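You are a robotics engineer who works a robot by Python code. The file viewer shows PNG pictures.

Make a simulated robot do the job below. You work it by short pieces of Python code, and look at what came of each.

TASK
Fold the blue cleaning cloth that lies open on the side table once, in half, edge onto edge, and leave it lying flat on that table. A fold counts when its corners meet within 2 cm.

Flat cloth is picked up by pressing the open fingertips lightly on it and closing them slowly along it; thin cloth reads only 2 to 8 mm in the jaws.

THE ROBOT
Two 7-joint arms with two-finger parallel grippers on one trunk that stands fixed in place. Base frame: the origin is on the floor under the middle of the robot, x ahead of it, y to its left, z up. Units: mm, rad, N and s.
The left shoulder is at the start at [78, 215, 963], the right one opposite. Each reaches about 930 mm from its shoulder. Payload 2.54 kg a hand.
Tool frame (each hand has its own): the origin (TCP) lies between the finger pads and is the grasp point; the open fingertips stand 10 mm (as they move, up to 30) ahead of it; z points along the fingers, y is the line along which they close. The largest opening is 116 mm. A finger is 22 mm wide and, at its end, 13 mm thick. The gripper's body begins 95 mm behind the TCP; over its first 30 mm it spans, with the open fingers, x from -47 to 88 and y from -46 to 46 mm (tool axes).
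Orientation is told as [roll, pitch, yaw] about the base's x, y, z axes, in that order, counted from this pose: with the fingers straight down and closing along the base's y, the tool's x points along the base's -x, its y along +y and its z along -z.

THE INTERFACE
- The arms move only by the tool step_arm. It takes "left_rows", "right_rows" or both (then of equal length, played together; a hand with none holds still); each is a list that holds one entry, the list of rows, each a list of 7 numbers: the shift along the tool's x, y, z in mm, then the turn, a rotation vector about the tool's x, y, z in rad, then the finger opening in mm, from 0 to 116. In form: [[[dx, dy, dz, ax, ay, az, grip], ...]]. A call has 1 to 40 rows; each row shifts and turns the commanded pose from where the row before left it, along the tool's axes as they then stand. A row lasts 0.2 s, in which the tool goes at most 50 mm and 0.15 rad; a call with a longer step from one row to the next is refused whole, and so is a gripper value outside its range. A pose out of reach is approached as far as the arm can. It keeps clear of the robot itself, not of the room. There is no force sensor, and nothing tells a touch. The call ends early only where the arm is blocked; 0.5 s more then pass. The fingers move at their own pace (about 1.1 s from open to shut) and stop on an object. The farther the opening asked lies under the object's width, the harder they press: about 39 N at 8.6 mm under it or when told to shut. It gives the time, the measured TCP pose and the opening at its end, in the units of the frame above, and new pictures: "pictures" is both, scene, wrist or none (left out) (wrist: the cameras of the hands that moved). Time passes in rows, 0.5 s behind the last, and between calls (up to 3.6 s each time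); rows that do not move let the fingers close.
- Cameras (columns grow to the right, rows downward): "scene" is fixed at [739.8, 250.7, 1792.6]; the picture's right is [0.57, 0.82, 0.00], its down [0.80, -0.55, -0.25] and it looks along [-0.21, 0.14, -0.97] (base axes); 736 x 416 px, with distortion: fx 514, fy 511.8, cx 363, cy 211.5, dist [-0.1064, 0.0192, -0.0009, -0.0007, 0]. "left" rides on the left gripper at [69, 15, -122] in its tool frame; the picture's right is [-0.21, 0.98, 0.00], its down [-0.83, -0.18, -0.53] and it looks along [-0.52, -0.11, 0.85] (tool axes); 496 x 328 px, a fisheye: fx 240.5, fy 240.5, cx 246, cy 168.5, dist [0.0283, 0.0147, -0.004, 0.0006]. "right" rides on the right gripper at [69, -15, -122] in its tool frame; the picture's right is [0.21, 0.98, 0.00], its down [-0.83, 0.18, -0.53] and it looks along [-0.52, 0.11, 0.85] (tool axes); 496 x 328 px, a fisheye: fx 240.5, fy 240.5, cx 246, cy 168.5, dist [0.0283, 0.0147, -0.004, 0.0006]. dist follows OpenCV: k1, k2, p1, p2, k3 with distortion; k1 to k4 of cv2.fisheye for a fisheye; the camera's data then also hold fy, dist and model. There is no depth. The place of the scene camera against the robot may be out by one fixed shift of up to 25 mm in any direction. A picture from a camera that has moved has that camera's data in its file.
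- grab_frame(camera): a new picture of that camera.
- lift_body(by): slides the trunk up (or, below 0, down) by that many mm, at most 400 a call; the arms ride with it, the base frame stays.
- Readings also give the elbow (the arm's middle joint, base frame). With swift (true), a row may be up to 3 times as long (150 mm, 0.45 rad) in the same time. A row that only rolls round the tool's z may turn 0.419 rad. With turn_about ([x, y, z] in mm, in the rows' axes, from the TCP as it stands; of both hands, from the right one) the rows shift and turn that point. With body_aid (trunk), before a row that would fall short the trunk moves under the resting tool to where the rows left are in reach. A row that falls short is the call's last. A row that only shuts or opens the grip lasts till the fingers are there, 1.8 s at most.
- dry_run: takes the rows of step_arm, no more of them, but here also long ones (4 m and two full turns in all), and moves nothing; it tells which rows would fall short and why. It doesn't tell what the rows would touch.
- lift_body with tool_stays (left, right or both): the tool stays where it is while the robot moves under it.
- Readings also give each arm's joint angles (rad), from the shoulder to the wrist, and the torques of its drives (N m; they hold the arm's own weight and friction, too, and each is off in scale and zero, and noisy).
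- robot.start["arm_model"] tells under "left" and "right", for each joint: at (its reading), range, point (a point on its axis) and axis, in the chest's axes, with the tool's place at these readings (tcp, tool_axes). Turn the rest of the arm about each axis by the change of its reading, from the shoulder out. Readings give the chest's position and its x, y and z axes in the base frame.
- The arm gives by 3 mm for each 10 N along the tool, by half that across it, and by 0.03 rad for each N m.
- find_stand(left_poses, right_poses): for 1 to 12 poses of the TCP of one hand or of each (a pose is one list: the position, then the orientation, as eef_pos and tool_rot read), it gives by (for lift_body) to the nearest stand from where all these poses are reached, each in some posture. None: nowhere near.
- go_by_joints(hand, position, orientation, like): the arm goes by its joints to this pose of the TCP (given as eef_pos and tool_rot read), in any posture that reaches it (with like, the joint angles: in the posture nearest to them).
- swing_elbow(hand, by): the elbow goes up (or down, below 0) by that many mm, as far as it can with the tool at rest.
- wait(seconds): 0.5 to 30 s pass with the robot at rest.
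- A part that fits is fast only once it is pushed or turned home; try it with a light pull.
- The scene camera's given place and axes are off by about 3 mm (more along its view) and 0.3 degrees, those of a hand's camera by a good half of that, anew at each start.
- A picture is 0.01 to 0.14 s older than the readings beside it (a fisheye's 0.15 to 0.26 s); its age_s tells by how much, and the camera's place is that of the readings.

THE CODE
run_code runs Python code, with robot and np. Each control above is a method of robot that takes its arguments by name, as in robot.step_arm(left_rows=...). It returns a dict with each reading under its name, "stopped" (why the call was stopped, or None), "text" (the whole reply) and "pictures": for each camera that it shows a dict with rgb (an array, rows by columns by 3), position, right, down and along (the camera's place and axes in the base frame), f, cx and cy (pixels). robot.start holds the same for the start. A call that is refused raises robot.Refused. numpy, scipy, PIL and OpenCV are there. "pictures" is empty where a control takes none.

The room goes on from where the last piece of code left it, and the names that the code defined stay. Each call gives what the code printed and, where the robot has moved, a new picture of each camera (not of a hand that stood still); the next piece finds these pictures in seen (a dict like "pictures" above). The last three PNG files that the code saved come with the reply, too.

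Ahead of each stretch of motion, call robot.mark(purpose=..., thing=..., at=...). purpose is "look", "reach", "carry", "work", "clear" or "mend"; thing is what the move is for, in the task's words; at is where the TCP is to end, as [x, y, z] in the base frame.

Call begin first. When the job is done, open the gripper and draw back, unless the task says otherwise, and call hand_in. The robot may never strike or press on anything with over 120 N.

Request:
begin()

```text
The code runs in /workdir/runs/start0.
clock: 0.0
left_eef_pos: [357.7, 481.6, 970.2]
left_tool_rot: [0.0, 0.0, 0.001]
left_gripper_width: 116.2
left_joint angles: [0.435, 1.901, 0.028, 1.822, 2.007, -1.936, 0.265]
left_joint torques: [5.39, 13.07, 5.68, -1.59, -0.12, -0.02, -0.01]
left_elbow: [45.2, 547.2, 1076.8]
right_eef_pos: [482.2, 16.6, 961.0]
right_tool_rot: [-0.001, 0.0, -0.001]
right_gripper_width: 116.1
right_joint angles: [2.028, 0.302, -1.487, 1.557, -1.129, 1.784, -1.819]
right_joint torques: [16.07, 1.86, 6.97, -2.77, -0.34, 0.07, 0.07]
right_elbow: [384.2, -298.6, 1114.2]
trunk travel left (down, up): [-200.0, 89.0]
chest position: [48.3, -0.7, 963.0]
chest axes: [[1.0, 0.0, 0.0], [0.0, 1.0, 0.0], [0.0, 0.0, 1.0]]
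at 0 s; pictures: scene, right, left
```

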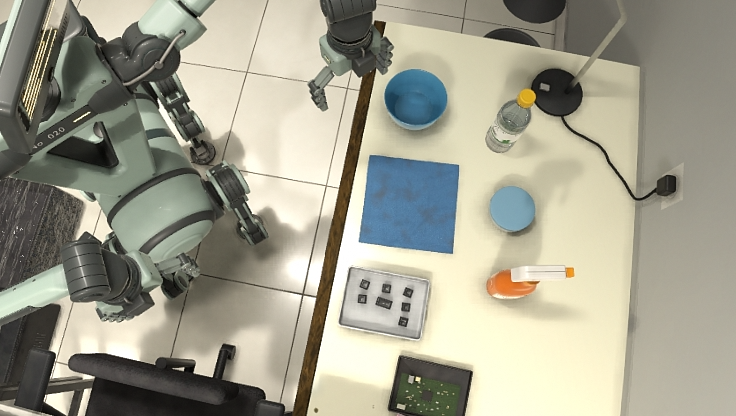

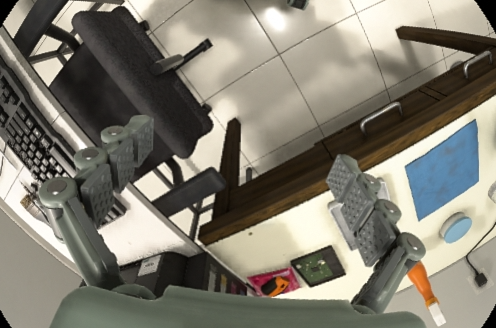

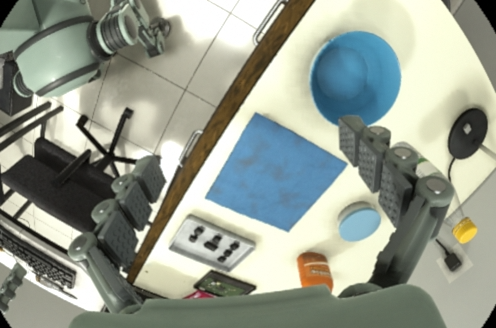

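```python
import cv2, json
from PIL import Image
S=robot.start
print(S.keys())
for k,v in S['pictures'].items():
    print(k,{a:(b if a!='rgb' else b.shape) for a,b in v.items()})
print(S['arm_model'])
for k,v in S['pictures'].items():
    im=Image.fromarray(v['rgb']); im.resize((im.width*3 if k!='scene' else im.width*2,im.height*3 if k!='scene' else im.height*2),Image.LANCZOS).save(f'st_{k}.png')
```

```text
dict_keys(['stopped', 'text', 'clock', 'left_eef_pos', 'left_tool_rot', 'left_gripper_width', 'left_joint angles', 'left_joint torques', 'left_elbow', 'right_eef_pos', 'right_tool_rot', 'right_gripper_width', 'right_joint angles', 'right_joint torques', 'right_elbow', 'trunk travel left (down, up)', 'chest position', 'chest axes', 'pictures', 'arm_model'])
scene {'position': array([ 739.8,  250.7, 1792.6]), 'right': array([0.5672, 0.8236, 0.    ]), 'down': array([ 0.7967, -0.5487, -0.2535]), 'along': array([-0.2087,  0.1438, -0.9673]), 'f': 514.0, 'cx': 363.0, 'cy': 211.5, 'fy': 511.8, 'dist': array([-0.1064,  0.0192, -0.0009, -0.0007,  0.    ]), 'model': 'radial', 'age_s': 0.114, 'rgb': (416, 736, 3)}
right {'position': array([ 4.1120e+02, -3.0000e-01,  1.0842e+03]), 'right': array([-2.148e-01,  9.767e-01, -5.000e-04]), 'down': array([0.8256, 0.1818, 0.5341]), 'along': array([ 0.5218,  0.1142, -0.8454]), 'f': 240.5, 'cx': 246.0, 'cy': 168.5, 'fy': 240.5, 'dist': array([ 0.0283,  0.0147, -0.004 ,  0.0006]), 'model': 'fisheye', 'age_s': 0.198, 'rgb': (328, 496, 3)}
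left {'position': array([ 286.7,  494.6, 1092.4]), 'right': array([ 2.129e-01,  9.771e-01, -6.000e-04]), 'down': array([ 0.8259, -0.1796,  0.5345]), 'along': array([ 0.5221, -0.1143, -0.8452]), 'f': 240.5, 'cx': 246.0, 'cy': 168.5, 'fy': 240.5, 'dist': array([ 0.0283,  0.0147, -0.004 ,  0.0006]), 'model': 'fisheye', 'age_s': 0.175, 'rgb': (328, 496, 3)}
{'left': {'at': [0.43476, 1.90084, 0.02758, 1.82212, 2.00783, -1.93609, 0.26477], 'range': [[-1.15192, 2.96706], [-0.40143, 2.56563], [-2.56563, 2.56563], [0.03491, 2.51327], [-2.86234, 2.86234], [-2.00713, 2.00713], [-3.00197, 3.00197]], 'point': [[30.0, 150.6, 0.0], [30.0, 215.0, 0.0], [15.7, 314.3, 30.9], [0.1, 545.9, 111.8], [100.0, 537.7, 158.6], [308.5, 481.3, 241.2], [308.5, 481.3, 186.2]], 'axis': [[0.0, -1.0, 0.0], [0.907, 0.0, 0.4212], [0.1365, -0.946, -0.294], [0.4232, 0.324, -0.8461], [-0.9015, 0.2439, -0.3575], [-0.2612, -0.9653, 0.0], [-0.0003, 0.0001, 1.0]], 'slides': [False, False, False, False, False, False, False], 'tcp': [308.5, 481.2, 6.2], 'tool_axes': [[-1.0, -0.0005, -0.0003], [-0.0005, 1.0, -0.0001], [0.0003, -0.0001, -1.0]]}, 'right': {'at': [2.0279, 0.30107, -1.48667, 1.55701, -1.12853, 1.7839, -1.81881], 'range': [[-1.15192, 2.96706], [-0.40143, 2.56563], [-2.56563, 2.56563], [0.03491, 2.51327], [-2.86234, 2.86234], [-2.00713, 2.00713], [-3.00197, 3.00197]], 'point': [[30.0, -150.6, 0.0], [30.0, -215.0, 0.0], [120.0, -246.1, 44.3], [334.5, -299.8, 151.6], [377.7, -202.9, 183.0], [433.1, 16.2, 232.0], [433.1, 16.2, 177.0]], 'axis': [[0.0, -1.0, 0.0], [0.4413, 0.0, -0.8974], [0.857, -0.2966, 0.4215], [-0.4621, -0.0803, 0.8832], [0.2398, 0.9475, 0.2116], [-0.9694, 0.2454, -0.0002], [0.0003, 0.0001, -1.0]], 'slides': [False, False, False, False, False, False, False], 'tcp': [433.2, 16.2, -3.0], 'tool_axes':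 [[-1.0, 0.0, -0.0003], [0.0, 1.0, 0.0001], [0.0003, 0.0001, -1.0]]}}
at 0 s; pictures: st_scene.png, st_right.png, st_left.png
```

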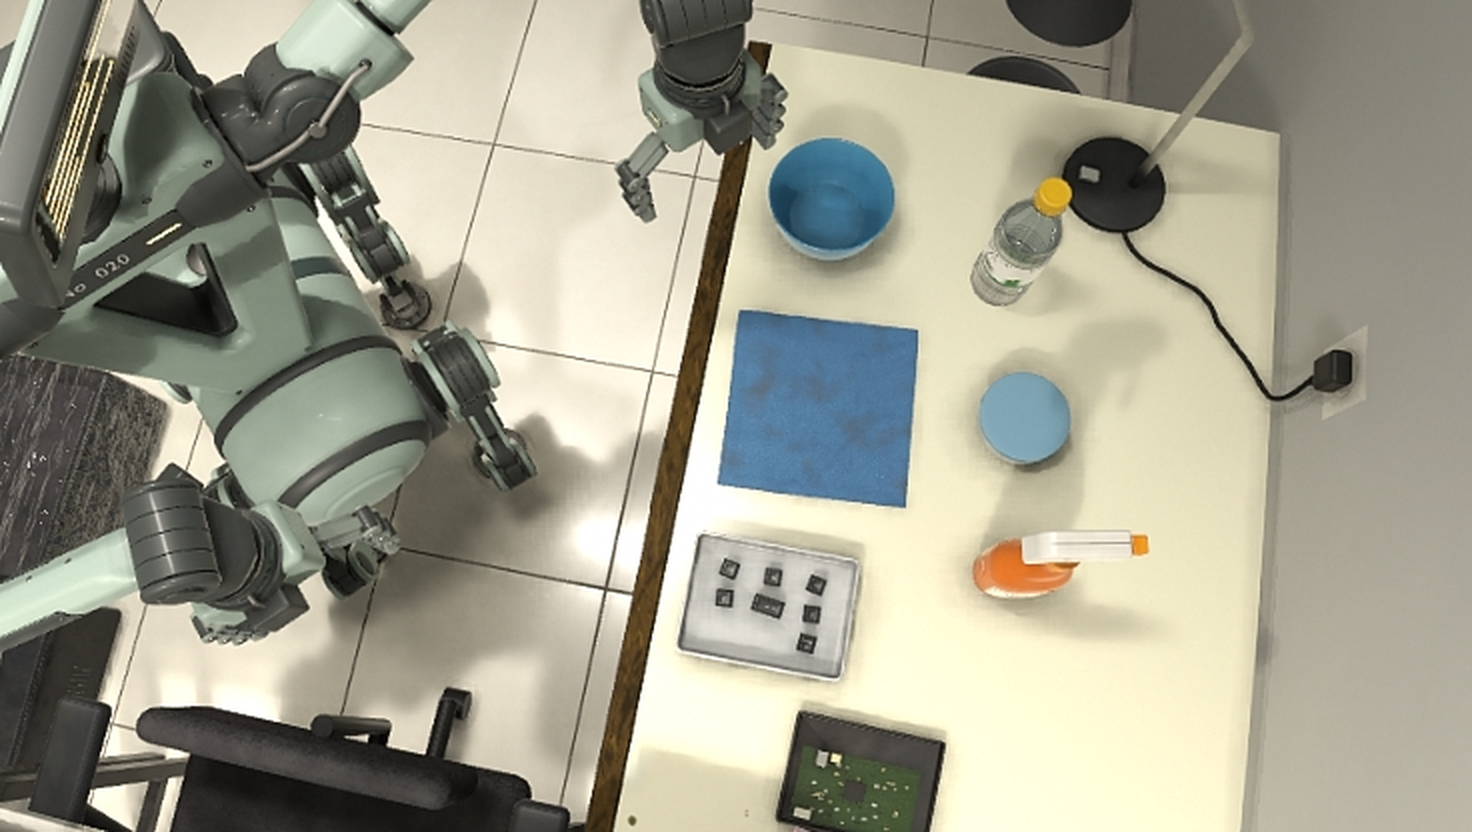

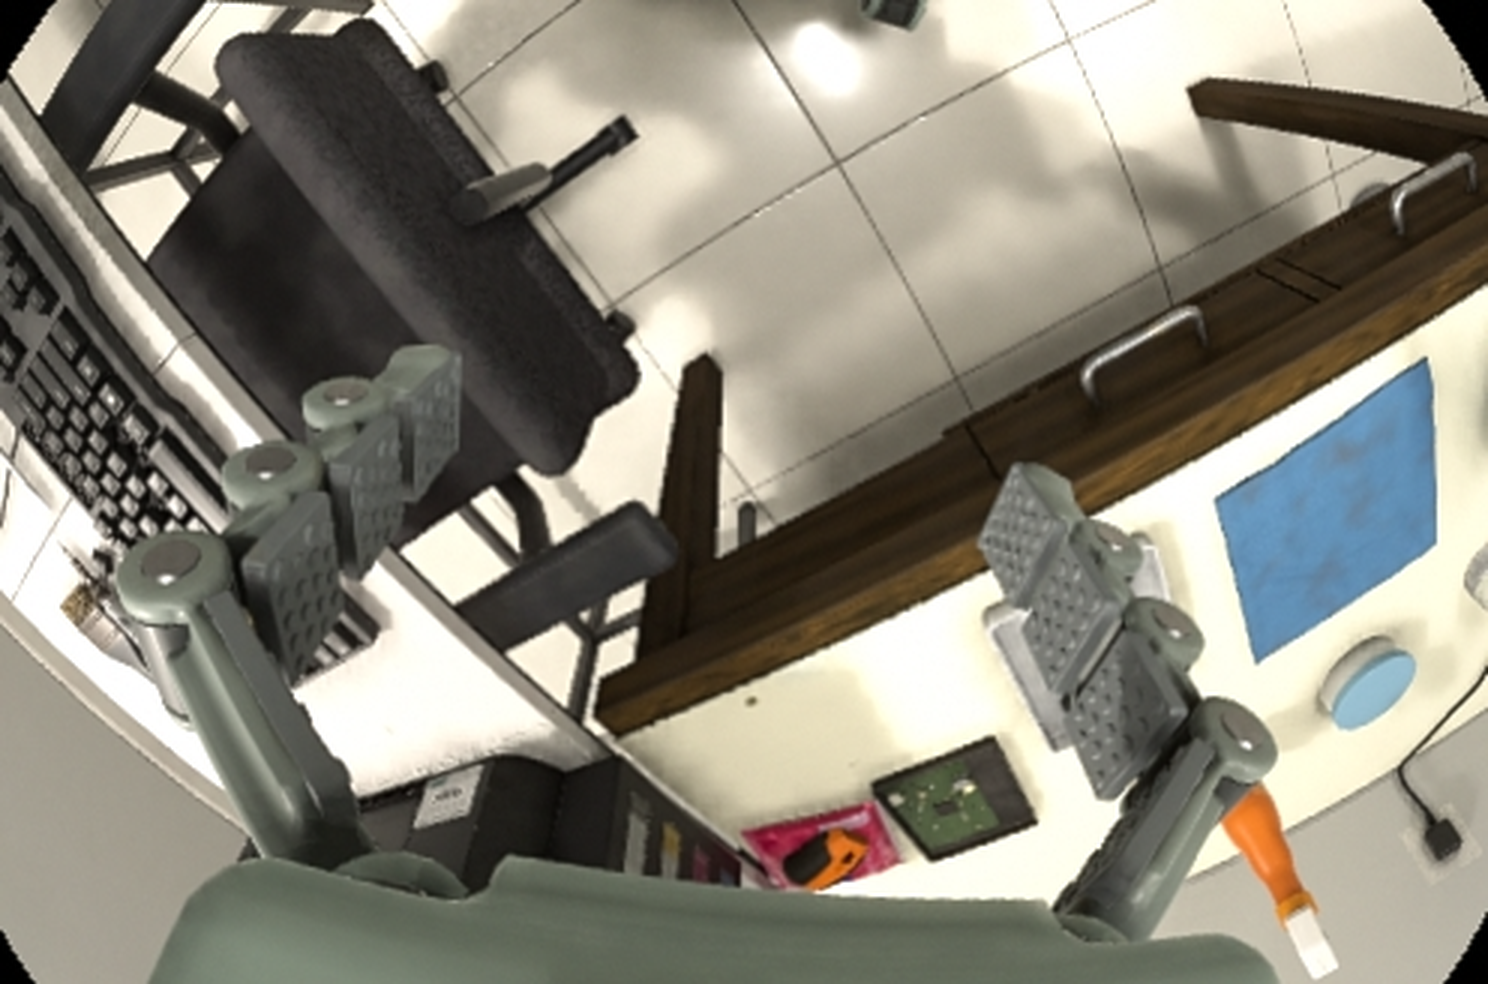

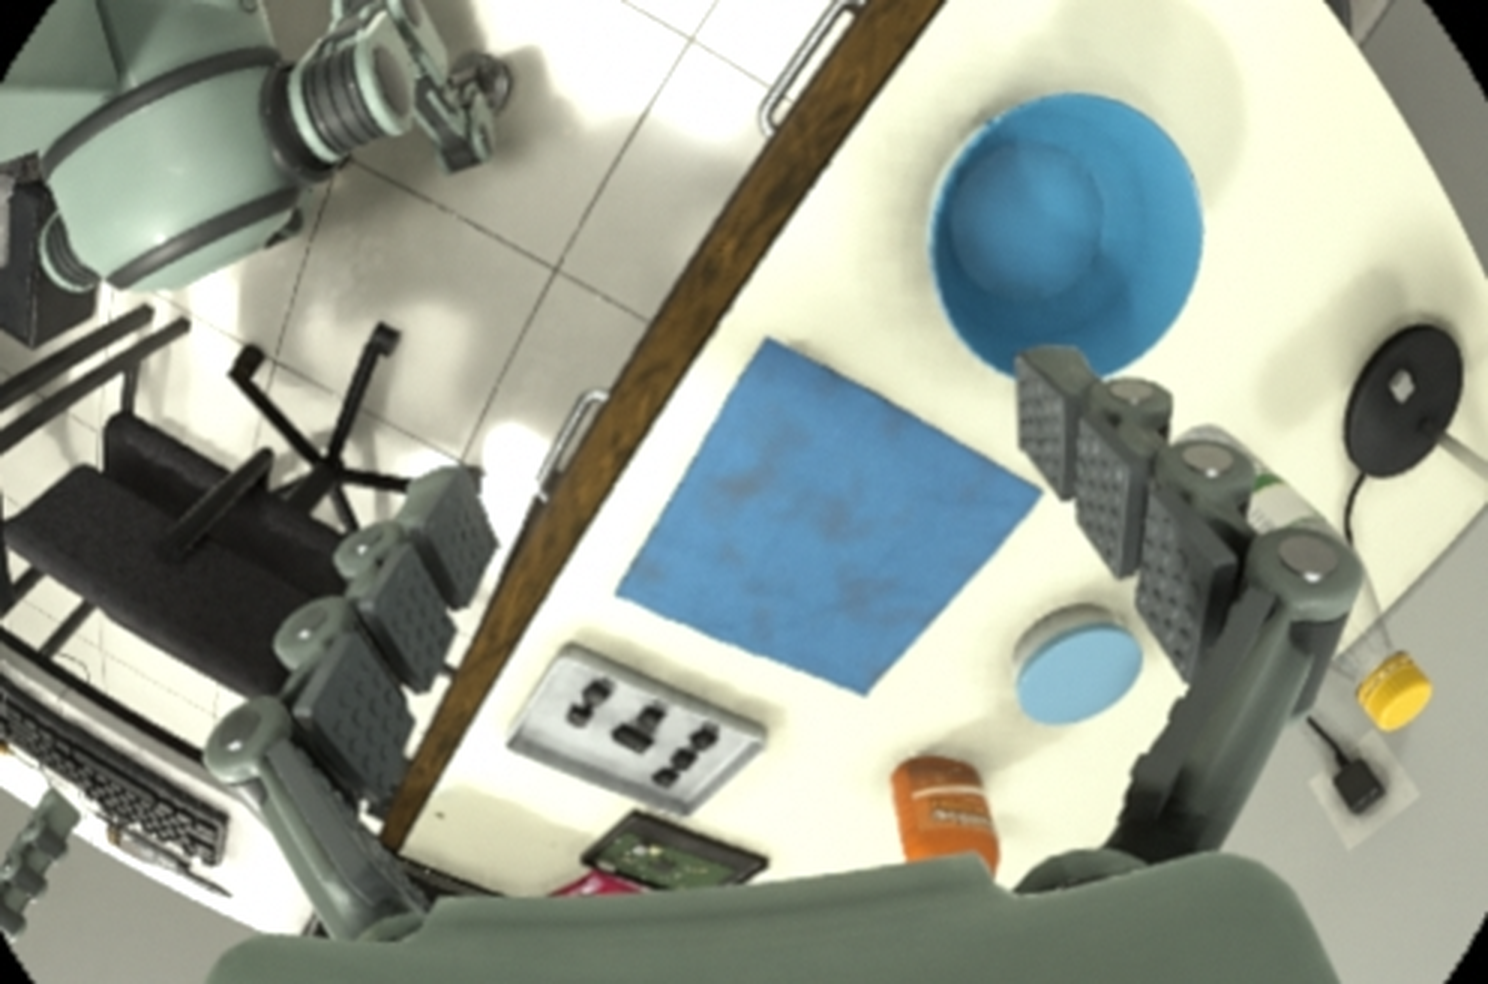

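```python
def ray(c,uv):
    K=np.array([[c['f'],0,c['cx']],[0,c['fy'],c['cy']],[0,0,1.]])
    p=np.array(uv,float).reshape(-1,1,2)
    if c['model']=='fisheye':
        n=cv2.fisheye.undistortPoints(p,K,np.array(c['dist'],float)).reshape(-1,2)
    else:
        n=cv2.undistortPointsIter(p,K,np.array(c['dist'],float),None,None,(cv2.TERM_CRITERIA_COUNT|cv2.TERM_CRITERIA_EPS,100,1e-9)).reshape(-1,2)
    d=n[:,:1]*c['right']+n[:,1:]*c['down']+c['along']
    return d/np.linalg.norm(d,axis=1,keepdims=True)
def proj(c,P):
    P=np.array(P,float).reshape(-1,3)-c['position']
    Q=np.stack([P@c['right'],P@c['down'],P@c['along']],1)
    K=np.array([[c['f'],0,c['cx']],[0,c['fy'],c['cy']],[0,0,1.]])
    if c['model']=='fisheye':
        r=np.hypot(Q[:,0],Q[:,1]); th=np.arctan2(r,Q[:,2]); k=c['dist']
        td=th*(1+k[0]*th**2+k[1]*th**4+k[2]*th**6+k[3]*th**8)
        return np.stack([c['cx']+c['f']*td*Q[:,0]/r,c['cy']+c['fy']*td*Q[:,1]/r],1)
    return cv2.projectPoints(Q,np.zeros(3),np.zeros(3),K,np.array(c['dist'],float))[0].reshape(-1,2)
def onz(c,uv,z):
    d=ray(c,uv); return c['position']+d*((z-c['position'][2])/d[:,2:3])
def tri(obs):
    A=np.zeros((3,3));b=np.zeros(3)
    for c,uv in obs:
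        d=ray(c,uv)[0];M=np.eye(3)-np.outer(d,d);A+=M;b+=M@c['position']
    X=np.linalg.solve(A,b)
    return X,[float(np.linalg.norm(np.cross(X-c['position'],ray(c,uv)[0]))) for c,uv in obs]
np.set_printoptions(precision=1,suppress=True,linewidth=150)
P0=S['pictures']
def bluemask(rgb):
    f=rgb.astype(float); return (f[...,2]-f[...,0])
from scipy import ndimage as ndi
def clothcont(c,seed,up=4):
    b=bluemask(c['rgb']); 
    B=cv2.resize(b,None,fx=up,fy=up,interpolation=cv2.INTER_CUBIC)
    lab,n=ndi.label(B>25); m=ndi.binary_fill_holes(lab==lab[int(seed[1]*up),int(seed[0]*up)])
    ct=max(cv2.findContours(m.astype(np.uint8),cv2.RETR_EXTERNAL,cv2.CHAIN_APPROX_NONE)[0],key=len).reshape(-1,2)
    return (ct+0.5)/up-0.5
def quad(pts):
    # pts Nx2 -> 4 corners by line fit
    h=cv2.convexHull(pts.astype(np.float32))
    for e in np.arange(1,60,0.5):
        a=cv2.approxPolyDP(h,e,True).reshape(-1,2)
        if len(a)<=4: break
    L=[]
    for i in range(4):
        p,q=a[i],a[(i+1)%4];d=q-p;l=np.linalg.norm(d);d=d/l;n=np.array([-d[1],d[0]])
        s=(pts-p)@d; t=(pts-p)@n
        sel=pts[(s>0.08*l)&(s<0.92*l)&(abs(t)<0.06*l)]
        m=sel.mean(0);u=np.linalg.svd(sel-m,full_matrices=False)[2][0];L.append((m,u))
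    C=[]
    for i in range(4):
        (m1,u1),(m2,u2)=L[i-1],L[i]
        t=np.linalg.solve(np.stack([u1,-u2],1),m2-m1);C.append(m1+t[0]*u1)
    return np.array(C)
seeds={'scene':(410,200),'left':(280,170),'right':(445,170)}
Q={}
for k in seeds:
    ct=clothcont(P0[k],seeds[k]); W=onz(P0[k],ct,750)
    q=quad(W[:,:2]); q3=np.c_[q,np.full(4,750.)]
    cen=q.mean(0); o=np.argsort(np.arctan2(q[:,1]-cen[1],q[:,0]-cen[0])); q3=q3[o]
    Q[k]=proj(P0[k],q3); print(k,Q[k].tolist(),'\n',q3)
for ks in (['left','right'],['left','scene'],['right','scene'],['left','right','scene']):
    print(ks)
    for i in range(4): print(tri([(P0[k],Q[k][i]) for k in ks]))
```

```text
scene [[369.242300866856, 154.7992010860986], [359.0139248007717, 241.87813160542694], [451.64335758235006, 253.16831163847903], [458.9088136300763, 164.92307105891064]] 
 [[417.6 489.  750. ]
 [563.8 361.9 750. ]
 [691.9 505.6 750. ]
 [546.3 635.3 750. ]]
left [[254.38809769327094, 111.30760574013459], [204.25042529579702, 198.6294878158114], [287.2454171883392, 231.1730798140885], [347.9527339153748, 164.03596576702262]] 
 [[402.6 481.9 750. ]
 [546.5 358.4 750. ]
 [668.  499.6 750. ]
 [527.3 625.6 750. ]]
right [[475.3743179580615, 117.53420263458072], [404.478021320671, 166.8947526648596], [417.8007961449533, 220.3647304551965], [477.9693550937875, 181.24182425037776]] 
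 [[406.1 457.2 750. ]
 [549.7 335.8 750. ]
 [671.9 473.4 750. ]
 [532.5 599.7 750. ]]
['left', 'right']
(array([406.9, 481. , 733.2]), [1.2482064101246337, 1.2482064101246069])
(array([557.1, 352.2, 734.4]), [0.9194701418550641, 0.9194701418551507])
(array([686.7, 499.7, 732.2]), [0.7832299824098943, 0.7832299824098786])
(array([539.4, 632.3, 732.1]), [0.36628726398225053, 0.366287263982149])
['left', 'scene']
(array([410.5, 486.9, 733.8]), [6.136365543521156, 6.136365543521251])
(array([559. , 358.3, 737.2]), [5.720113906998826, 5.720113906999033])
(array([690.3, 504.8, 732.1]), [5.17363349657204, 5.1736334965722115])
(array([542.9, 638.3, 729.2]), [4.4549384825941605, 4.454938482594172])
['right', 'scene']
(array([407. , 496.2, 720.7]), [1.5768263243687377, 1.5768263243687364])
(array([560.2, 364.2, 722.6]), [1.1596802548128269, 1.1596802548127292])
(array([691.6, 511.4, 723.8]), [1.0037479919844101, 1.003747991984614])
(array([541.7, 644.7, 724.9]), [0.05698207966182642, 0.056982079661579])
['left', 'right', 'scene']
(array([408.9, 487. , 729.8]), [5.803644705657851, 3.3855709847674977, 7.124459628793851])
(array([559.1, 357.2, 732.3]), [5.412082756073417, 2.828028473807371, 6.8907166640807835])
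(array([690.2, 504.9, 729.6]), [5.0420049177311235, 1.9989667842934564, 5.648710596483439])
(array([542. , 638.5, 728.8]), [4.5545022887882665, 1.6661212829556538, 4.535865688422635])
at 0 s; pictures: none, as the robot has not moved
```

```python
from scipy.spatial.transform import Rotation as Rot
CW=np.array([tri([(P0[k],Q[k][i]) for k in ('left','right')])[0] for i in range(4)])
A_,B_,C_,D_=CW
cen=CW.mean(0)
u=(B_-A_+C_-D_);u[2]=0;u/=np.linalg.norm(u)
v=np.array([-u[1],u[0],0]); ez=np.array([0,0,1.])
print(cen,u*1000,v*1000)
def uvz(P): 
    P=np.array(P,float); d=P-cen; return np.stack([d@u,d@v,P[...,2]],-1)
def W(a,b,z): 
    p=cen+a*u+b*v; p[2]=z; return p
print(uvz(CW))
# scene camera shift
sc=dict(P0['scene'])
from scipy.optimize import least_squares
def res(d):
    c=dict(sc);c['position']=P0['scene']['position']+d
    return np.r_[(proj(c,CW)-Q['scene']).ravel(),d*0.02]
r=least_squares(res,np.zeros(3));SH=r.x;print('shift',SH,r.fun)
def fixs(c):
    c=dict(c);c['position']=P0['scene']['position']+SH;return c
sc=fixs(P0['scene'])
L0=P0['left'];R0=P0['right']
for n,o in {'bottle cap':[(sc,(526,97)),(L0,(466,231))],'jar lid':[(sc,(512,208)),(L0,(360,224.5)),(R0,(458,229))],
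  'spray nozzle':[(sc,(571,272)),(R0,(441,322))],'bowl rim c':[(sc,(415.5,97)),(L0,(355,78))],'tray c1':[(sc,(350,266)),(L0,(190,214))],'tray c2':[(sc,(430,279)),(L0,(256,245))]}.items():
    X,e=tri(o);print(n,uvz(X),np.array(e))
print('table edge',uvz(onz(sc,[(385,22),(352,190),(312,400),(375,22),(341,190),(297,400)],731)))
print('bottle base',uvz(onz(sc,[(498,140)],740)),'spray base',uvz(onz(sc,[(500,285)],740)),'spray head',uvz(onz(sc,[(512,274),(566,272)],960)))
print('bowl rim',uvz(onz(sc,[(415,126),(384,97),(447,100)],800)))
R_def=np.diag([-1.,1,-1])
def Rm(rpy): return Rot.from_euler('xyz',rpy).as_matrix()@R_def
def rpy_of(R): return Rot.from_matrix(R@R_def.T).as_euler('xyz')
yaw0=np.arctan2(v[1],v[0])
def Rh(lean,tilt=0,dyaw=0):
    # lean: fingers toward +v ; tilt: fingers toward +u
    return Rot.from_rotvec(-v*np.radians(tilt)).as_matrix()@Rot.from_rotvec(ez*np.radians(dyaw)).as_matrix()@Rot.from_rotvec(u*np.radians(lean)).as_matrix()@Rm([0,0,yaw0])
print(Rh(30)*100, Rh(0,30)*100)
for lean in (30,40,50,60,70,80):
  for dy in (0,15):
    R=Rh(lean,0,dy); p=W(0,-75,735)-R[:,2]*28+ez*11*np.sin(np.radians(lean))
    try:
        o=robot.find_stand(right_poses=[list(p)+list(rpy_of(R))]); print(lean,dy,p,o['text'])
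    except robot.Refused as e: print(lean,e)
```

```text
[547.6 491.3 733. ] [ 751.3 -660.     0. ] [660.  751.3   0. ]
[[ -98.8 -100.5  733.2]
 [  99.   -98.2  734.4]
 [  99.    98.2  732.2]
 [ -99.2  100.5  732.1]]
shift [ -3.4 -12.    5.4] [-0.5  0.1  0.1  0.1 -0.  -0.4  0.4  0.2 -0.1 -0.2  0.1]
bottle cap [-170.4  184.5  939.6] [0.2 0.2]
jar lid [ -8.2 214.8 756.9] [1.4 1.4 2.5]
spray nozzle [149.8 271.5 945.6] [1.4 1.4]
bowl rim c [-225.5  -14.3  781.8] [2.1 2.1]
tray c1 [ 152.1 -109.2  736. ] [1.6 1.6]
tray c2 [161.5  55.8 743. ] [0.6 0.6]
table edge [[-446.9 -100.8  731. ]
 [ -14.4 -127.3  731. ]
 [ 429.  -152.8  731. ]
 [-444.  -124.8  731. ]
 [ -11.6 -151.   731. ]
 [ 432.7 -182.4  731. ]]
bottle base [[-166.4  182.1  740. ]] spray base [[157.  202.8 740. ]] spray head [[168.1 166.  960. ]
 [154.9 257.2 960. ]]
bowl rim [[-149.7   -8.9  800. ]
 [-209.4  -81.   800. ]
 [-218.9   54.1  800. ]]
[[-57.2 -75.1  33. ]
 [-65.1  66.   37.6]
 [-50.    0.  -86.6]] [[-66.  -65.1  37.6]
 [-75.1  57.2 -33. ]
 [ -0.  -50.  -86.6]]
30 0 [488.8 424.4 764.7] by: None
30 15 [491.9 422.4 764.7] by: None
40 0 [486.2 421.4 763.5] by: None
40 15 [490.1 418.8 763.5] by: None
50 0 [483.9 418.8 761.4] by: -200.0
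50 15 [488.6 415.7 761.4] by: 0.0
60 0 [482.1 416.7 758.5] by: 0.0
60 15 [487.3 413.2 758.5] by: 0.0
70 0 [480.7 415.2 754.9] by: 0.0
70 15 [486.4 411.4 754.9] by: 0.0
80 0 [479.9 414.2 750.7] by: 0.0
80 15 [485.8 410.2 750.7] by: 0.0
at 0 s; pictures: scene
```

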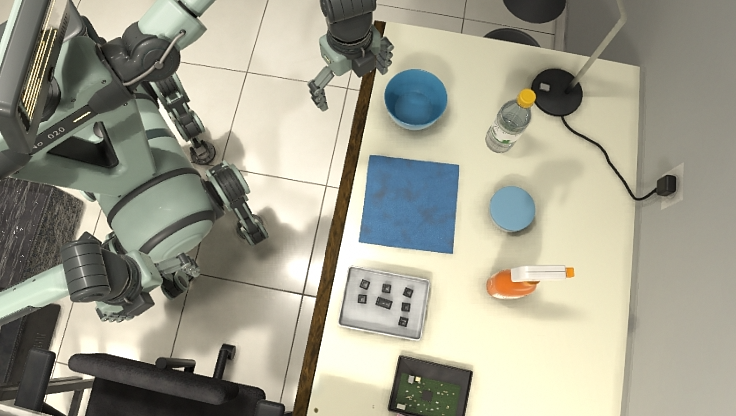

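```python
def toolcam(c,pos,rpy):
    R=Rm(rpy);d=dict(c)
    d['position']=R.T@(c['position']-np.array(pos))
    for k in('right','down','along'): d[k]=R.T@c[k]
    return d
def mirror(c):
    d=dict(c);M=np.array([1,-1,1.])
    for k in('position','right','down','along'): d[k]=c[k]*M
    return d
TL=toolcam(L0,S['left_eef_pos'],S['left_tool_rot']);TR=toolcam(R0,S['right_eef_pos'],S['right_tool_rot'])
print(TL['position'],TR['position'])
f3=lambda p:((p[0]+.5)/3-.5,(p[1]+.5)/3-.5)
for n,(a,b,c,d) in {'knuckle':((1308,555),(233,743),(1240,738),(169,565)),'j2':((1205,459),(305,635),(1168,632),(265,463)),'j3':((1135,392),(362,549),(1112,543),(338,395)),
   'tip +x':((1017,353),(476,468),(1018,466),(455,348)),'base':((1085,872),(365,935),(1110,935),(400,875))}.items():
    print(n,tri([(TL,f3(a)),(mirror(TL),f3(b))])[0],tri([(TR,f3(c)),(mirror(TR),f3(d))])[0])
def crop(rgb,box,s,name,pts=None):
    im=Image.fromarray(rgb).crop(box);im=im.resize((im.width*s,im.height*s),Image.LANCZOS);a=np.array(im)
    if pts is not None:
        for p in pts: cv2.circle(a,(int((p[0]-box[0]+.5)*s),int((p[1]-box[1]+.5)*s)),3,(255,0,0),-1)
    Image.fromarray(a).save(name)
tp=[[x,y,10] for x in(-11,11) for y in(-71,-58,58,71)]
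crop(L0['rgb'],(50,90,480,328),3,'a.png',proj(TL,tp))
crop(R0['rgb'],(20,90,450,328),3,'b.png',proj(TR,tp))
crop(P0['scene']['rgb'],(290,0,410,125),8,'c.png')
AM=S['arm_model'];CH=np.array(S['chest position'])
def fk(h,q,dz=0):
    m=AM[h];R=np.eye(3);t=np.zeros(3);pts=[]
    for i in range(7):
        p=np.array(m['point'][i]);a=np.array(m['axis'][i]);a=a/np.linalg.norm(a)
        pts.append(R@p+t)
        Ri=Rot.from_rotvec(a*(q[i]-m['at'][i])).as_matrix()
        t=t+R@(p-Ri@p);R=R@Ri
    o=CH+ez*dz
    return R@np.array(m['tcp'])+t+o,R@np.array(m['tool_axes']).T,np.array(pts)+o
def ik(h,p,R,q0,dz=0,w=0.5):
    rg=np.array(AM[h]['range'])
    def f(q):
        a,b,_=fk(h,q,dz);return np.r_[a-p,200*Rot.from_matrix(b@R.T).as_rotvec(),w*(q-q0)]
    r=least_squares(f,np.clip(q0,rg[:,0]+.03,rg[:,1]-.03),bounds=(rg[:,0]+.02,rg[:,1]-.02));return r.x,np.linalg.norm(r.fun[:6])
Fz=np.diag([-1.,-1,1])
rng=np.random.default_rng(0)
for lean in (50,55,60,65):
  for flip in (0,1):
    R=Rh(lean)@(Fz if flip else np.eye(3)); p=W(0,-75,735)-R[:,2]*28+ez*11*np.sin(np.radians(lean))
    q,e=ik('right',p,R,np.array(AM['right']['at']))
    if e>1:
        q2,e2=ik('right',p,R,np.array(AM['right']['at'])*[1,1,1,1,1,0.3,0])
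        if e2<e:q,e=q2,e2
    print(lean,flip,np.round(q,2).tolist(),round(e,1),fk('right',q)[2][3])
```

```text
[  71.    13.1 -122.2] [  71.   -17.1 -123.2]
knuckle [ 23.3  61.3 -75.9] [  6.3  82.1 -60.7]
j2 [ 23.7  59.8 -56.2] [  3.7  84.8 -29.7]
j3 [ 22.2  61.7 -33.3] [ 2.8 86.2  1.4]
tip +x [14.5 56.   4.9] [ 4.3 70.3 29.9]
base [  26.9   25.8 -101.9] [ 14.2  32.8 -97. ]
50 0 [1.39, -0.38, -1.57, 1.32, -2.47, 1.03, -2.11] 7.7 [390.5 -66.9 905.6]
50 1 [1.39, -0.38, -1.57, 1.31, -2.47, 1.03, 1.04] 7.7 [390.5 -66.9 905.6]
55 0 [1.33, -0.38, -1.57, 1.34, -2.62, 1.03, -2.05] 0.6 [386.8 -66.9 888.1]
55 1 [1.33, -0.38, -1.57, 1.34, -2.62, 1.04, 1.08] 0.6 [386.3 -66.9 886.2]
60 0 [1.51, -0.38, -1.78, 1.38, -2.64, 0.92, -1.74] 0.0 [395.1 -67.3 940.4]
60 1 [1.16, -0.36, -1.49, 1.38, -2.84, 1.05, 1.02] 0.0 [372.3 -73.5 835.5]
65 0 [1.54, -0.38, -1.85, 1.42, -2.78, 0.9, -1.56] 0.0 [395.7 -67.7 947.4]
65 1 [1.4, -0.35, -1.74, 1.42, -2.84, 0.95, 1.41] 0.0 [394.9 -77.  904.3]
at 0 s; pictures: a.png, b.png, c.png
```

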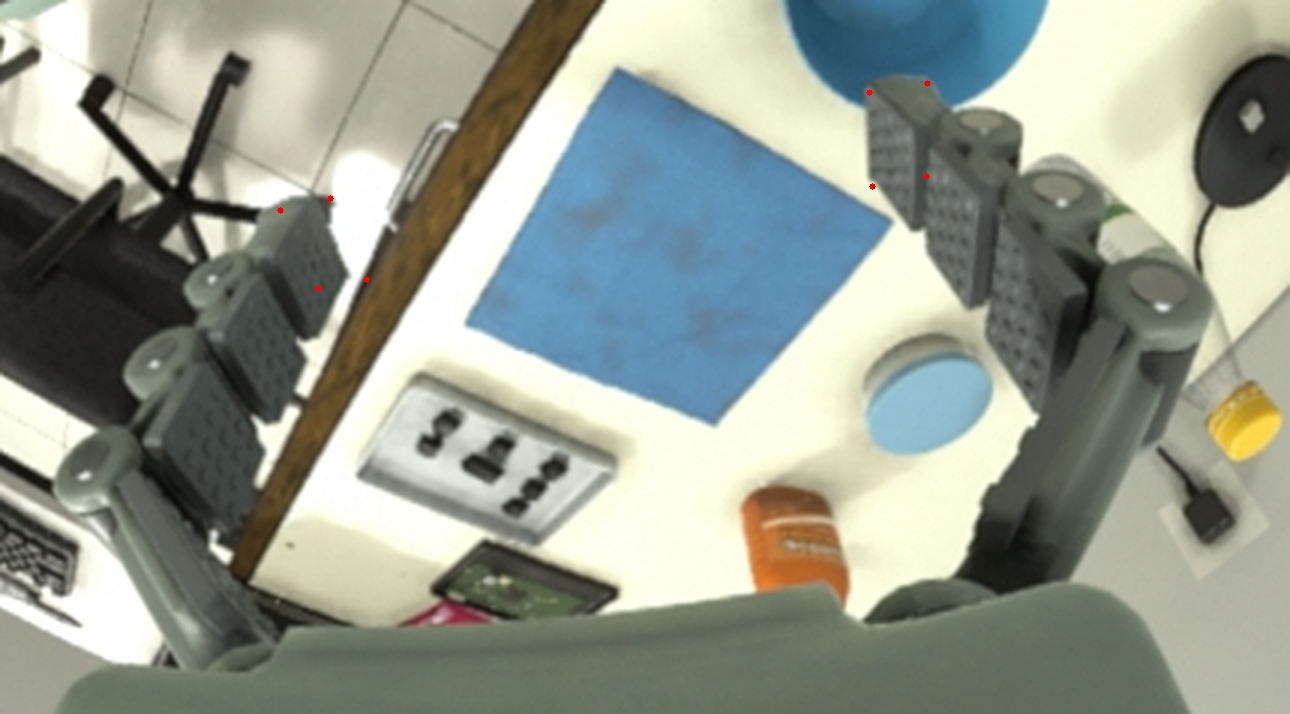

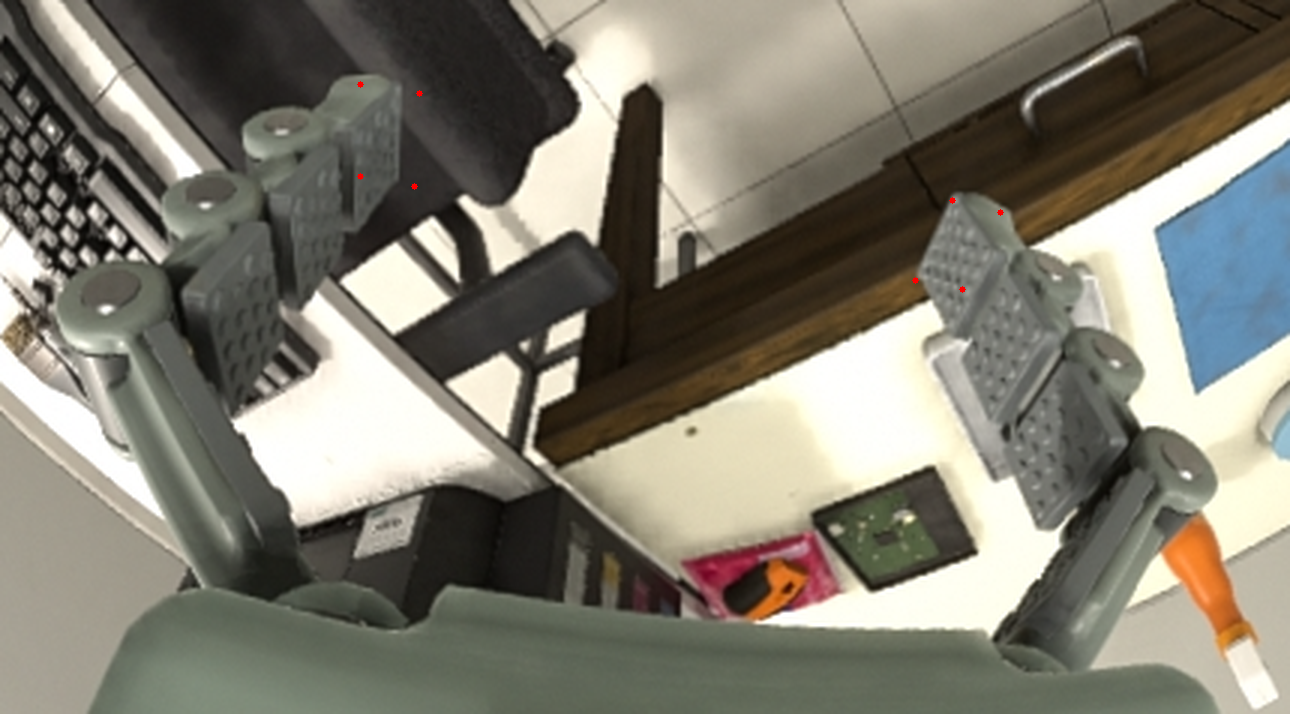

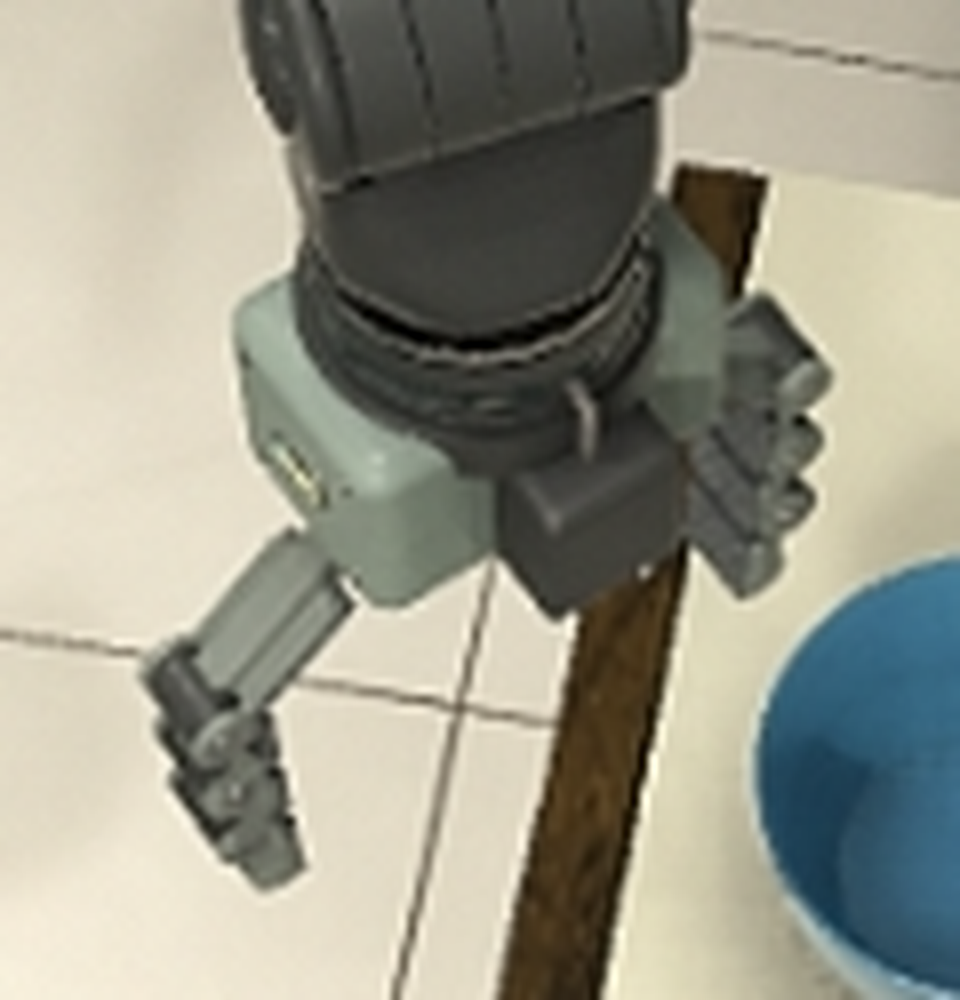

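```python
from scipy.optimize import minimize
def ikm(h,p,R,q0,dz=0):
    rg=np.array(AM[h]['range'])
    def eq(x):
        a,b,_=fk(h,x[:7],dz);return np.r_[(a-p)/200,Rot.from_matrix(b@R.T).as_rotvec()]
    r=minimize(lambda x:-x[7],np.r_[q0,0],constraints=[{'type':'eq','fun':eq},{'type':'ineq','fun':lambda x:np.r_[x[:7]-rg[:,0]-x[7],rg[:,1]-x[:7]-x[7]]}],method='SLSQP',options={'maxiter':100})
    return r.x[:7],r.x[7],np.linalg.norm(eq(r.x))
q0=np.array([1.4,-0.35,-1.74,1.42,-2.7,0.95,1.3])
for lean,dy in ((55,0),(60,0),(65,0),(70,0),(55,8),(60,8),(65,8)):
    out=[]
    for (a,z,t) in ((0,735,0),(0,830,0),(-25,830,0),(40,780,-20),(75,752,-35),(75,752,0)):
        R=Rh(lean,t,dy)@Fz; p=W(a,-80,z)-R[:,2]*27+R[:,0]*11
        q,m,e=ikm('right',p,R,q0); out.append((round(m,2),round(q[4],2),round(q[6],1),int(fk('right',q)[2][3][2])))
    print(lean,dy,[tuple(float(x) for x in o) for o in out])
ql=np.array(AM['left']['at'])
for lean in (0,10,20):
    out=[]
    for (a,z,t) in ((0,735,0),(0,830,0),(40,780,-20),(75,752,-35),(110,790,-35)):
        R=Rh(lean,t,0); p=W(a,75,z)-R[:,2]*27
        q,e=ik('left',p,R,ql); out.append((np.round(q,2).tolist(),round(e,1),fk('left',q)[2][3]))
    print(lean);[print('  ',o) for o in out]
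# finger geometry on planes x=const
def onx(c,uv,x):
    d=ray(c,uv)[0];return c['position']+d*(x-c['position'][0])/d[0]
for n,(a,b,c,d) in {'knuckle':((1308,555),(233,743),(1240,738),(169,565)),'j2':((1205,459),(305,635),(1168,632),(265,463)),'j3':((1135,392),(362,549),(1112,543),(338,395)),
   'tip +x':((1017,353),(476,468),(1018,466),(455,348)),'base':((1085,872),(365,935),(1110,935),(400,875))}.items():
    x=11 if 'tip' in n else 14
    print(n,onx(TL,f3(a),x),onx(TL,f3(b),x),onx(TR,f3(c),x),onx(TR,f3(d),x))
```

```text
55 0 [(0.01, -2.62, 1.1, 887.0), (0.01, -2.32, 1.1, 992.0), (-0.05, -2.33, 1.2, 993.0), (0.21, -2.31, 1.2, 930.0), (0.33, -2.16, 1.2, 895.0), (0.17, -2.5, 1.0, 911.0)]
60 0 [(0.04, -2.78, 1.1, 864.0), (0.04, -2.49, 1.2, 971.0), (-0.02, -2.5, 1.2, 972.0), (0.22, -2.52, 1.3, 911.0), (0.34, -2.44, 1.4, 879.0), (0.2, -2.66, 1.1, 891.0)]
65 0 [(0.04, -2.82, 1.5, 919.0), (0.06, -2.66, 1.3, 947.0), (-0.0, -2.67, 1.3, 947.0), (0.15, -2.71, 1.6, 930.0), (0.23, -2.63, 1.1, 770.0), (0.13, -2.73, 1.7, 1010.0)]
70 0 [(-0.03, -2.89, 1.9, 983.0), (0.07, -2.79, 1.4, 951.0), (0.02, -2.84, 1.3, 920.0), (-0.04, -2.91, 1.7, 894.0), (0.07, -2.79, 0.8, 706.0), (-0.05, -2.91, 2.1, 1034.0)]
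55 8 [(0.07, -2.51, 0.9, 891.0), (0.07, -2.23, 1.0, 991.0), (0.02, -2.25, 1.0, 992.0), (0.25, -2.2, 1.0, 923.0), (0.35, -1.92, 0.8, 884.0), (0.22, -2.38, 0.8, 914.0)]
60 8 [(0.1, -2.67, 1.0, 869.0), (0.1, -2.41, 1.1, 971.0), (0.05, -2.43, 1.1, 971.0), (0.27, -2.43, 1.2, 904.0), (0.37, -2.26, 1.1, 869.0), (0.25, -2.54, 0.9, 895.0)]
65 8 [(0.08, -2.78, 1.5, 951.0), (0.13, -2.58, 1.1, 948.0), (0.07, -2.6, 1.2, 948.0), (0.24, -2.63, 1.0, 820.0), (0.37, -2.49, 1.1, 812.0), (0.16, -2.7, 1.1, 900.0)]
0
   ([1.14, 0.95, -0.62, 1.05, 1.03, -1.92, 0.73], np.float64(0.0), array([278.8, 492.1, 889. ]))
   ([-0.79, 2.35, 0.33, 0.96, 2.35, -1.43, 0.63], np.float64(0.0), array([ 270. ,  458.5, 1125.7]))
   ([-1.13, 2.55, 0.54, 0.73, 2.13, -1.6, 0.73], np.float64(5.9), array([ 353. ,  402.2, 1073.1]))
   ([-1.13, 2.55, 0.62, 0.94, 1.92, -1.57, 0.92], np.float64(56.1), array([ 353.3,  401.2, 1074.1]))
   ([-1.13, 2.55, 0.77, 0.91, 1.82, -1.64, 0.93], np.float64(68.8), array([ 353.7,  399.2, 1076.4]))
10
   ([1.0, 1.02, -0.55, 1.3, 0.98, -1.84, 0.84], np.float64(0.0), array([248.2, 507.4, 873.1]))
   ([-0.63, 2.3, 0.28, 1.23, 2.15, -1.25, 0.81], np.float64(0.0), array([ 233.4,  472.2, 1142.8]))
   ([-0.99, 2.55, 0.41, 0.99, 2.08, -1.42, 0.87], np.float64(0.0), array([ 334.6,  404.2, 1108.3]))
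   ([-1.13, 2.55, 0.65, 1.02, 1.77, -1.54, 0.99], np.float64(37.6), array([ 353.4,  400.8, 1074.5]))
   ([-1.13, 2.55, 0.79, 0.99, 1.69, -1.61, 0.98], np.float64(50.3), array([ 353.7,  399. , 1076.8]))
20
   ([0.86, 1.08, -0.49, 1.5, 0.9, -1.75, 0.94], np.float64(0.0), array([220.9, 518.3, 862.5]))
   ([-0.52, 2.24, 0.25, 1.45, 1.9, -1.13, 1.02], np.float64(0.0), array([ 204.7,  484.7, 1146.8]))
   ([-0.87, 2.55, 0.31, 1.24, 1.94, -1.24, 1.04], np.float64(0.0), array([ 314.8,  405.7, 1137.2]))
   ([-1.13, 2.55, 0.66, 1.12, 1.63, -1.51, 1.08], np.float64(20.8), array([ 353.4,  400.6, 1074.7]))
   ([-1.13, 2.55, 0.8, 1.09, 1.56, -1.59, 1.05], np.float64(33.2), array([ 353.7,  398.9, 1076.9]))
knuckle [ 14.   71.8 -65.1] [ 14.  -74.2 -68.6] [ 14.   70.1 -68.4] [ 14.  -74.5 -67.9]
j2 [ 14.   70.5 -40.5] [ 14.  -72.9 -44.9] [ 14.   68.4 -45. ] [ 14.  -74.9 -43.1]
j3 [ 14.   70.7 -16.5] [ 14.  -73.  -20.3] [ 14.   69.3 -18.9] [ 14.  -74.8 -19.1]
tip +x [11.  59.3 14.9] [ 11.  -59.3  10.7] [11.  60.8 13.2] [ 11.  -65.3  15.8]
base [ 14.   29.6 -95.7] [ 14.  -37.1 -96.1] [ 14.   32.9 -97. ] [ 14.  -32.8 -96.8]
at 0 s; pictures: none, as the robot has not moved
```

```python
from scipy.spatial.transform import Slerp
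ZC=733.
TIP=29.
def poseL(a,h,t=0,b=72,lean=14):
    R=Rh(lean,t,0); return W(a,b,ZC+h)-R[:,2]*TIP-R[:,0]*11*1.0+ (R[:,0]*11-ez*0)*0, R
def poseL(a,h,t=0,b=62,lean=14):   # reference point: lowest fingertip corner (tool +x side)
    R=Rh(lean,t,0); return W(a,b,ZC+h)-R[:,2]*TIP-R[:,0]*11, R
def poseR(a,h,t=0,b=-78,lean=58,dy=5):  # lowest fingertip corner (tool -x side, camera up)
    R=Rh(lean,t,dy)@Fz; return W(a,b,ZC+h)-R[:,2]*TIP+R[:,0]*11, R
cmd={'left':(np.array(S['left_eef_pos']),Rm(S['left_tool_rot'])),'right':(np.array(S['right_eef_pos']),Rm(S['right_tool_rot']))}
def rows_of(start,seq):
    p,R=start;out=[]
    for (p2,R2,g) in seq:
        out.append([float(x) for x in np.r_[R.T@(p2-p),Rot.from_matrix(R.T@R2).as_rotvec(),g]]);p,R=p2,R2
    return out
def ease(n,a=0.25):
    t=(np.arange(n)+.5)/n; vel=np.minimum(1,np.minimum(t/a,(1-t)/a)); return np.cumsum(vel)/vel.sum()
def curve(start,end,ctrl,n,g0,g1):
    sl=Slerp([0,1],Rot.from_matrix([start[1],end[1]]));out=[]
    for s in np.clip(ease(n),0,1):
        p=(1-s)**2*start[0]+2*s*(1-s)*ctrl+s*s*end[0]
        out.append((p,sl(s).as_matrix(),g0+(g1-g0)*min(1,s/0.85)))
    return out
G0=54
eL=poseL(0,28);eR=poseR(0,28)
apL=curve(cmd['left'],eL,eL[0]+ez*150-v*25,22,116,G0)
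apR=curve(cmd['right'],eR,eR[0]+ez*110-v*90+u*70,22,116,G0)
lay=[(0,0,0),(0,45,0),(0,90,0),(14,78,-5),(32,62,-14),(50,46,-24),(66,32,-33),(78,20,-40),(110,50,-40)]
rl=rows_of(cmd['left'],apL+[(*poseL(*x),G0) for x in lay]); rr=rows_of(cmd['right'],apR+[(*poseR(*x),G0) for x in lay])
print(max(np.linalg.norm(r[3:6]) for r in rr[:22]),max(np.linalg.norm(r[:3]) for r in rr[:22]))
o=robot.dry_run(left_rows=[rl],right_rows=[rr]);print(o['text']);print(o.keys())
```

```text
0.14076286223099588 32.41843290969799
left hand would fall short: row 29, 30, 31 (row 29: joint 1, 2 at its end (1 is at the shoulder); short by 11.0 mm and 0.07 rad; another posture of the arm reaches the last pose; with body_aid the robot looks for a place from which the rows are in reach)
dict_keys(['stopped', 'text', 'left hand would fall short', 'pictures'])
at 0 s; pictures: scene
```

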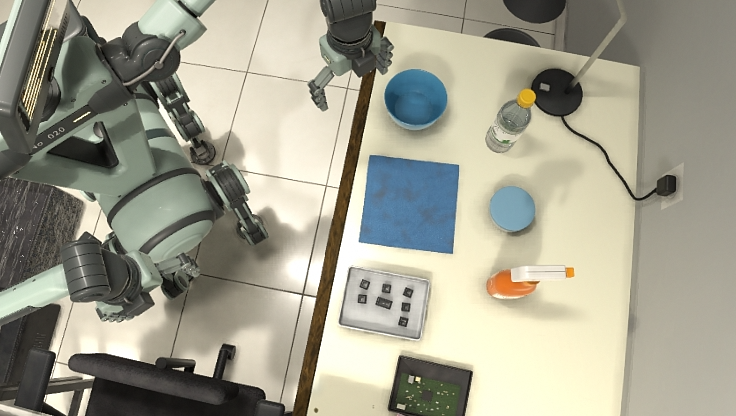

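```python
def bez(start,end,c1,c2,n,g0,g1,rp=1.0):
    sl=Slerp([0,1],Rot.from_matrix([start[1],end[1]]));out=[]
    for s in np.clip(ease(n),0,1):
        p=(1-s)**3*start[0]+3*s*(1-s)**2*c1+3*s*s*(1-s)*c2+s**3*end[0]
        out.append((p,sl(s**rp).as_matrix(),g0+(g1-g0)*min(1,s/0.85)))
    return out
p0=cmd['left'][0]
for name,c1,c2,rp in (('down first',p0+[0,0,-150],eL[0]+[-120,-20,60],1),('down first, early turn',p0+[0,0,-150],eL[0]+[-120,-20,60],0.6),('down back',p0+[-60,0,-170],eL[0]+[-200,-40,70],0.7),('straight',p0+[60,10,-70],eL[0]+[-60,-20,60],1)):
    a=bez(cmd['left'],eL,c1,c2,22,116,G0,rp)
    rl=rows_of(cmd['left'],a+[(*poseL(*x),G0) for x in lay])
    print(name,robot.dry_run(left_rows=[rl])['text'][:200])
qu=np.array([-0.87,2.45,0.31,1.24,1.94,-1.24,1.04])
for dz in (0,-60,-120,-200):
    print(dz,[(x,round(ikm('left',*poseL(*x),qu,dz)[1],2)) for x in ((0,0,0),(0,90,0),(78,20,-40),(78,20,-30),(110,50,-40))],
      [round(ikm('right',*poseR(*x),q0,dz)[1],2) for x in ((0,0,0),(0,90,0),(78,20,-40),(110,50,-40))])
```

```text
down first left hand would fall short: row 29, 30, 31 (row 29: joint 1, 2 at its end (1 is at the shoulder); short by 11.0 mm and 0.07 rad; another posture of the arm reaches the last pose; with body_aid the rob
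down first, early turn left hand would fall short: row 29, 30, 31 (row 29: joint 1, 2 at its end (1 is at the shoulder); short by 11.0 mm and 0.07 rad; another posture of the arm reaches the last pose; with body_aid the rob
down back left hand would fall short: row 29, 30, 31 (row 29: joint 1, 2 at its end (1 is at the shoulder); short by 11.0 mm and 0.07 rad; another posture of the arm reaches the last pose; with body_aid the rob
straight left hand would fall short: row 29, 30, 31 (row 29: joint 1, 2 at its end (1 is at the shoulder); short by 11.0 mm and 0.07 rad; another posture of the arm reaches the last pose; with body_aid the rob
0 [((0, 0, 0), np.float64(0.4)), ((0, 90, 0), np.float64(0.45)), ((78, 20, -40), np.float64(-0.2)), ((78, 20, -30), np.float64(-0.07)), ((110, 50, -40), np.float64(-0.34))] [np.float64(0.07), np.float64(0.07), np.float64(0.37), np.float64(0.42)]
-60 [((0, 0, 0), np.float64(0.44)), ((0, 90, 0), np.float64(0.45)), ((78, 20, -40), np.float64(-0.16)), ((78, 20, -30), np.float64(-0.04)), ((110, 50, -40), np.float64(-17196220554680.39))] [np.float64(0.07), np.float64(0.07), np.float64(0.38), np.float64(0.43)]
-120 [((0, 0, 0), np.float64(0.45)), ((0, 90, 0), np.float64(0.38)), ((78, 20, -40), np.float64(-0.17)), ((78, 20, -30), np.float64(-0.04)), ((110, 50, -40), np.float64(-44808080946.82))] [np.float64(0.07), np.float64(0.07), np.float64(0.38), np.float64(0.43)]
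-200 [((0, 0, 0), np.float64(0.39)), ((0, 90, 0), np.float64(0.25)), ((78, 20, -40), np.float64(-49391592304860.3)), ((78, 20, -30), np.float64(-0.14)), ((110, 50, -40), np.float64(-1362141163057240.0))] [np.float64(0.07), np.float64(0.07), np.float64(0.38), np.float64(0.41)]
at 0 s; pictures: scene
```

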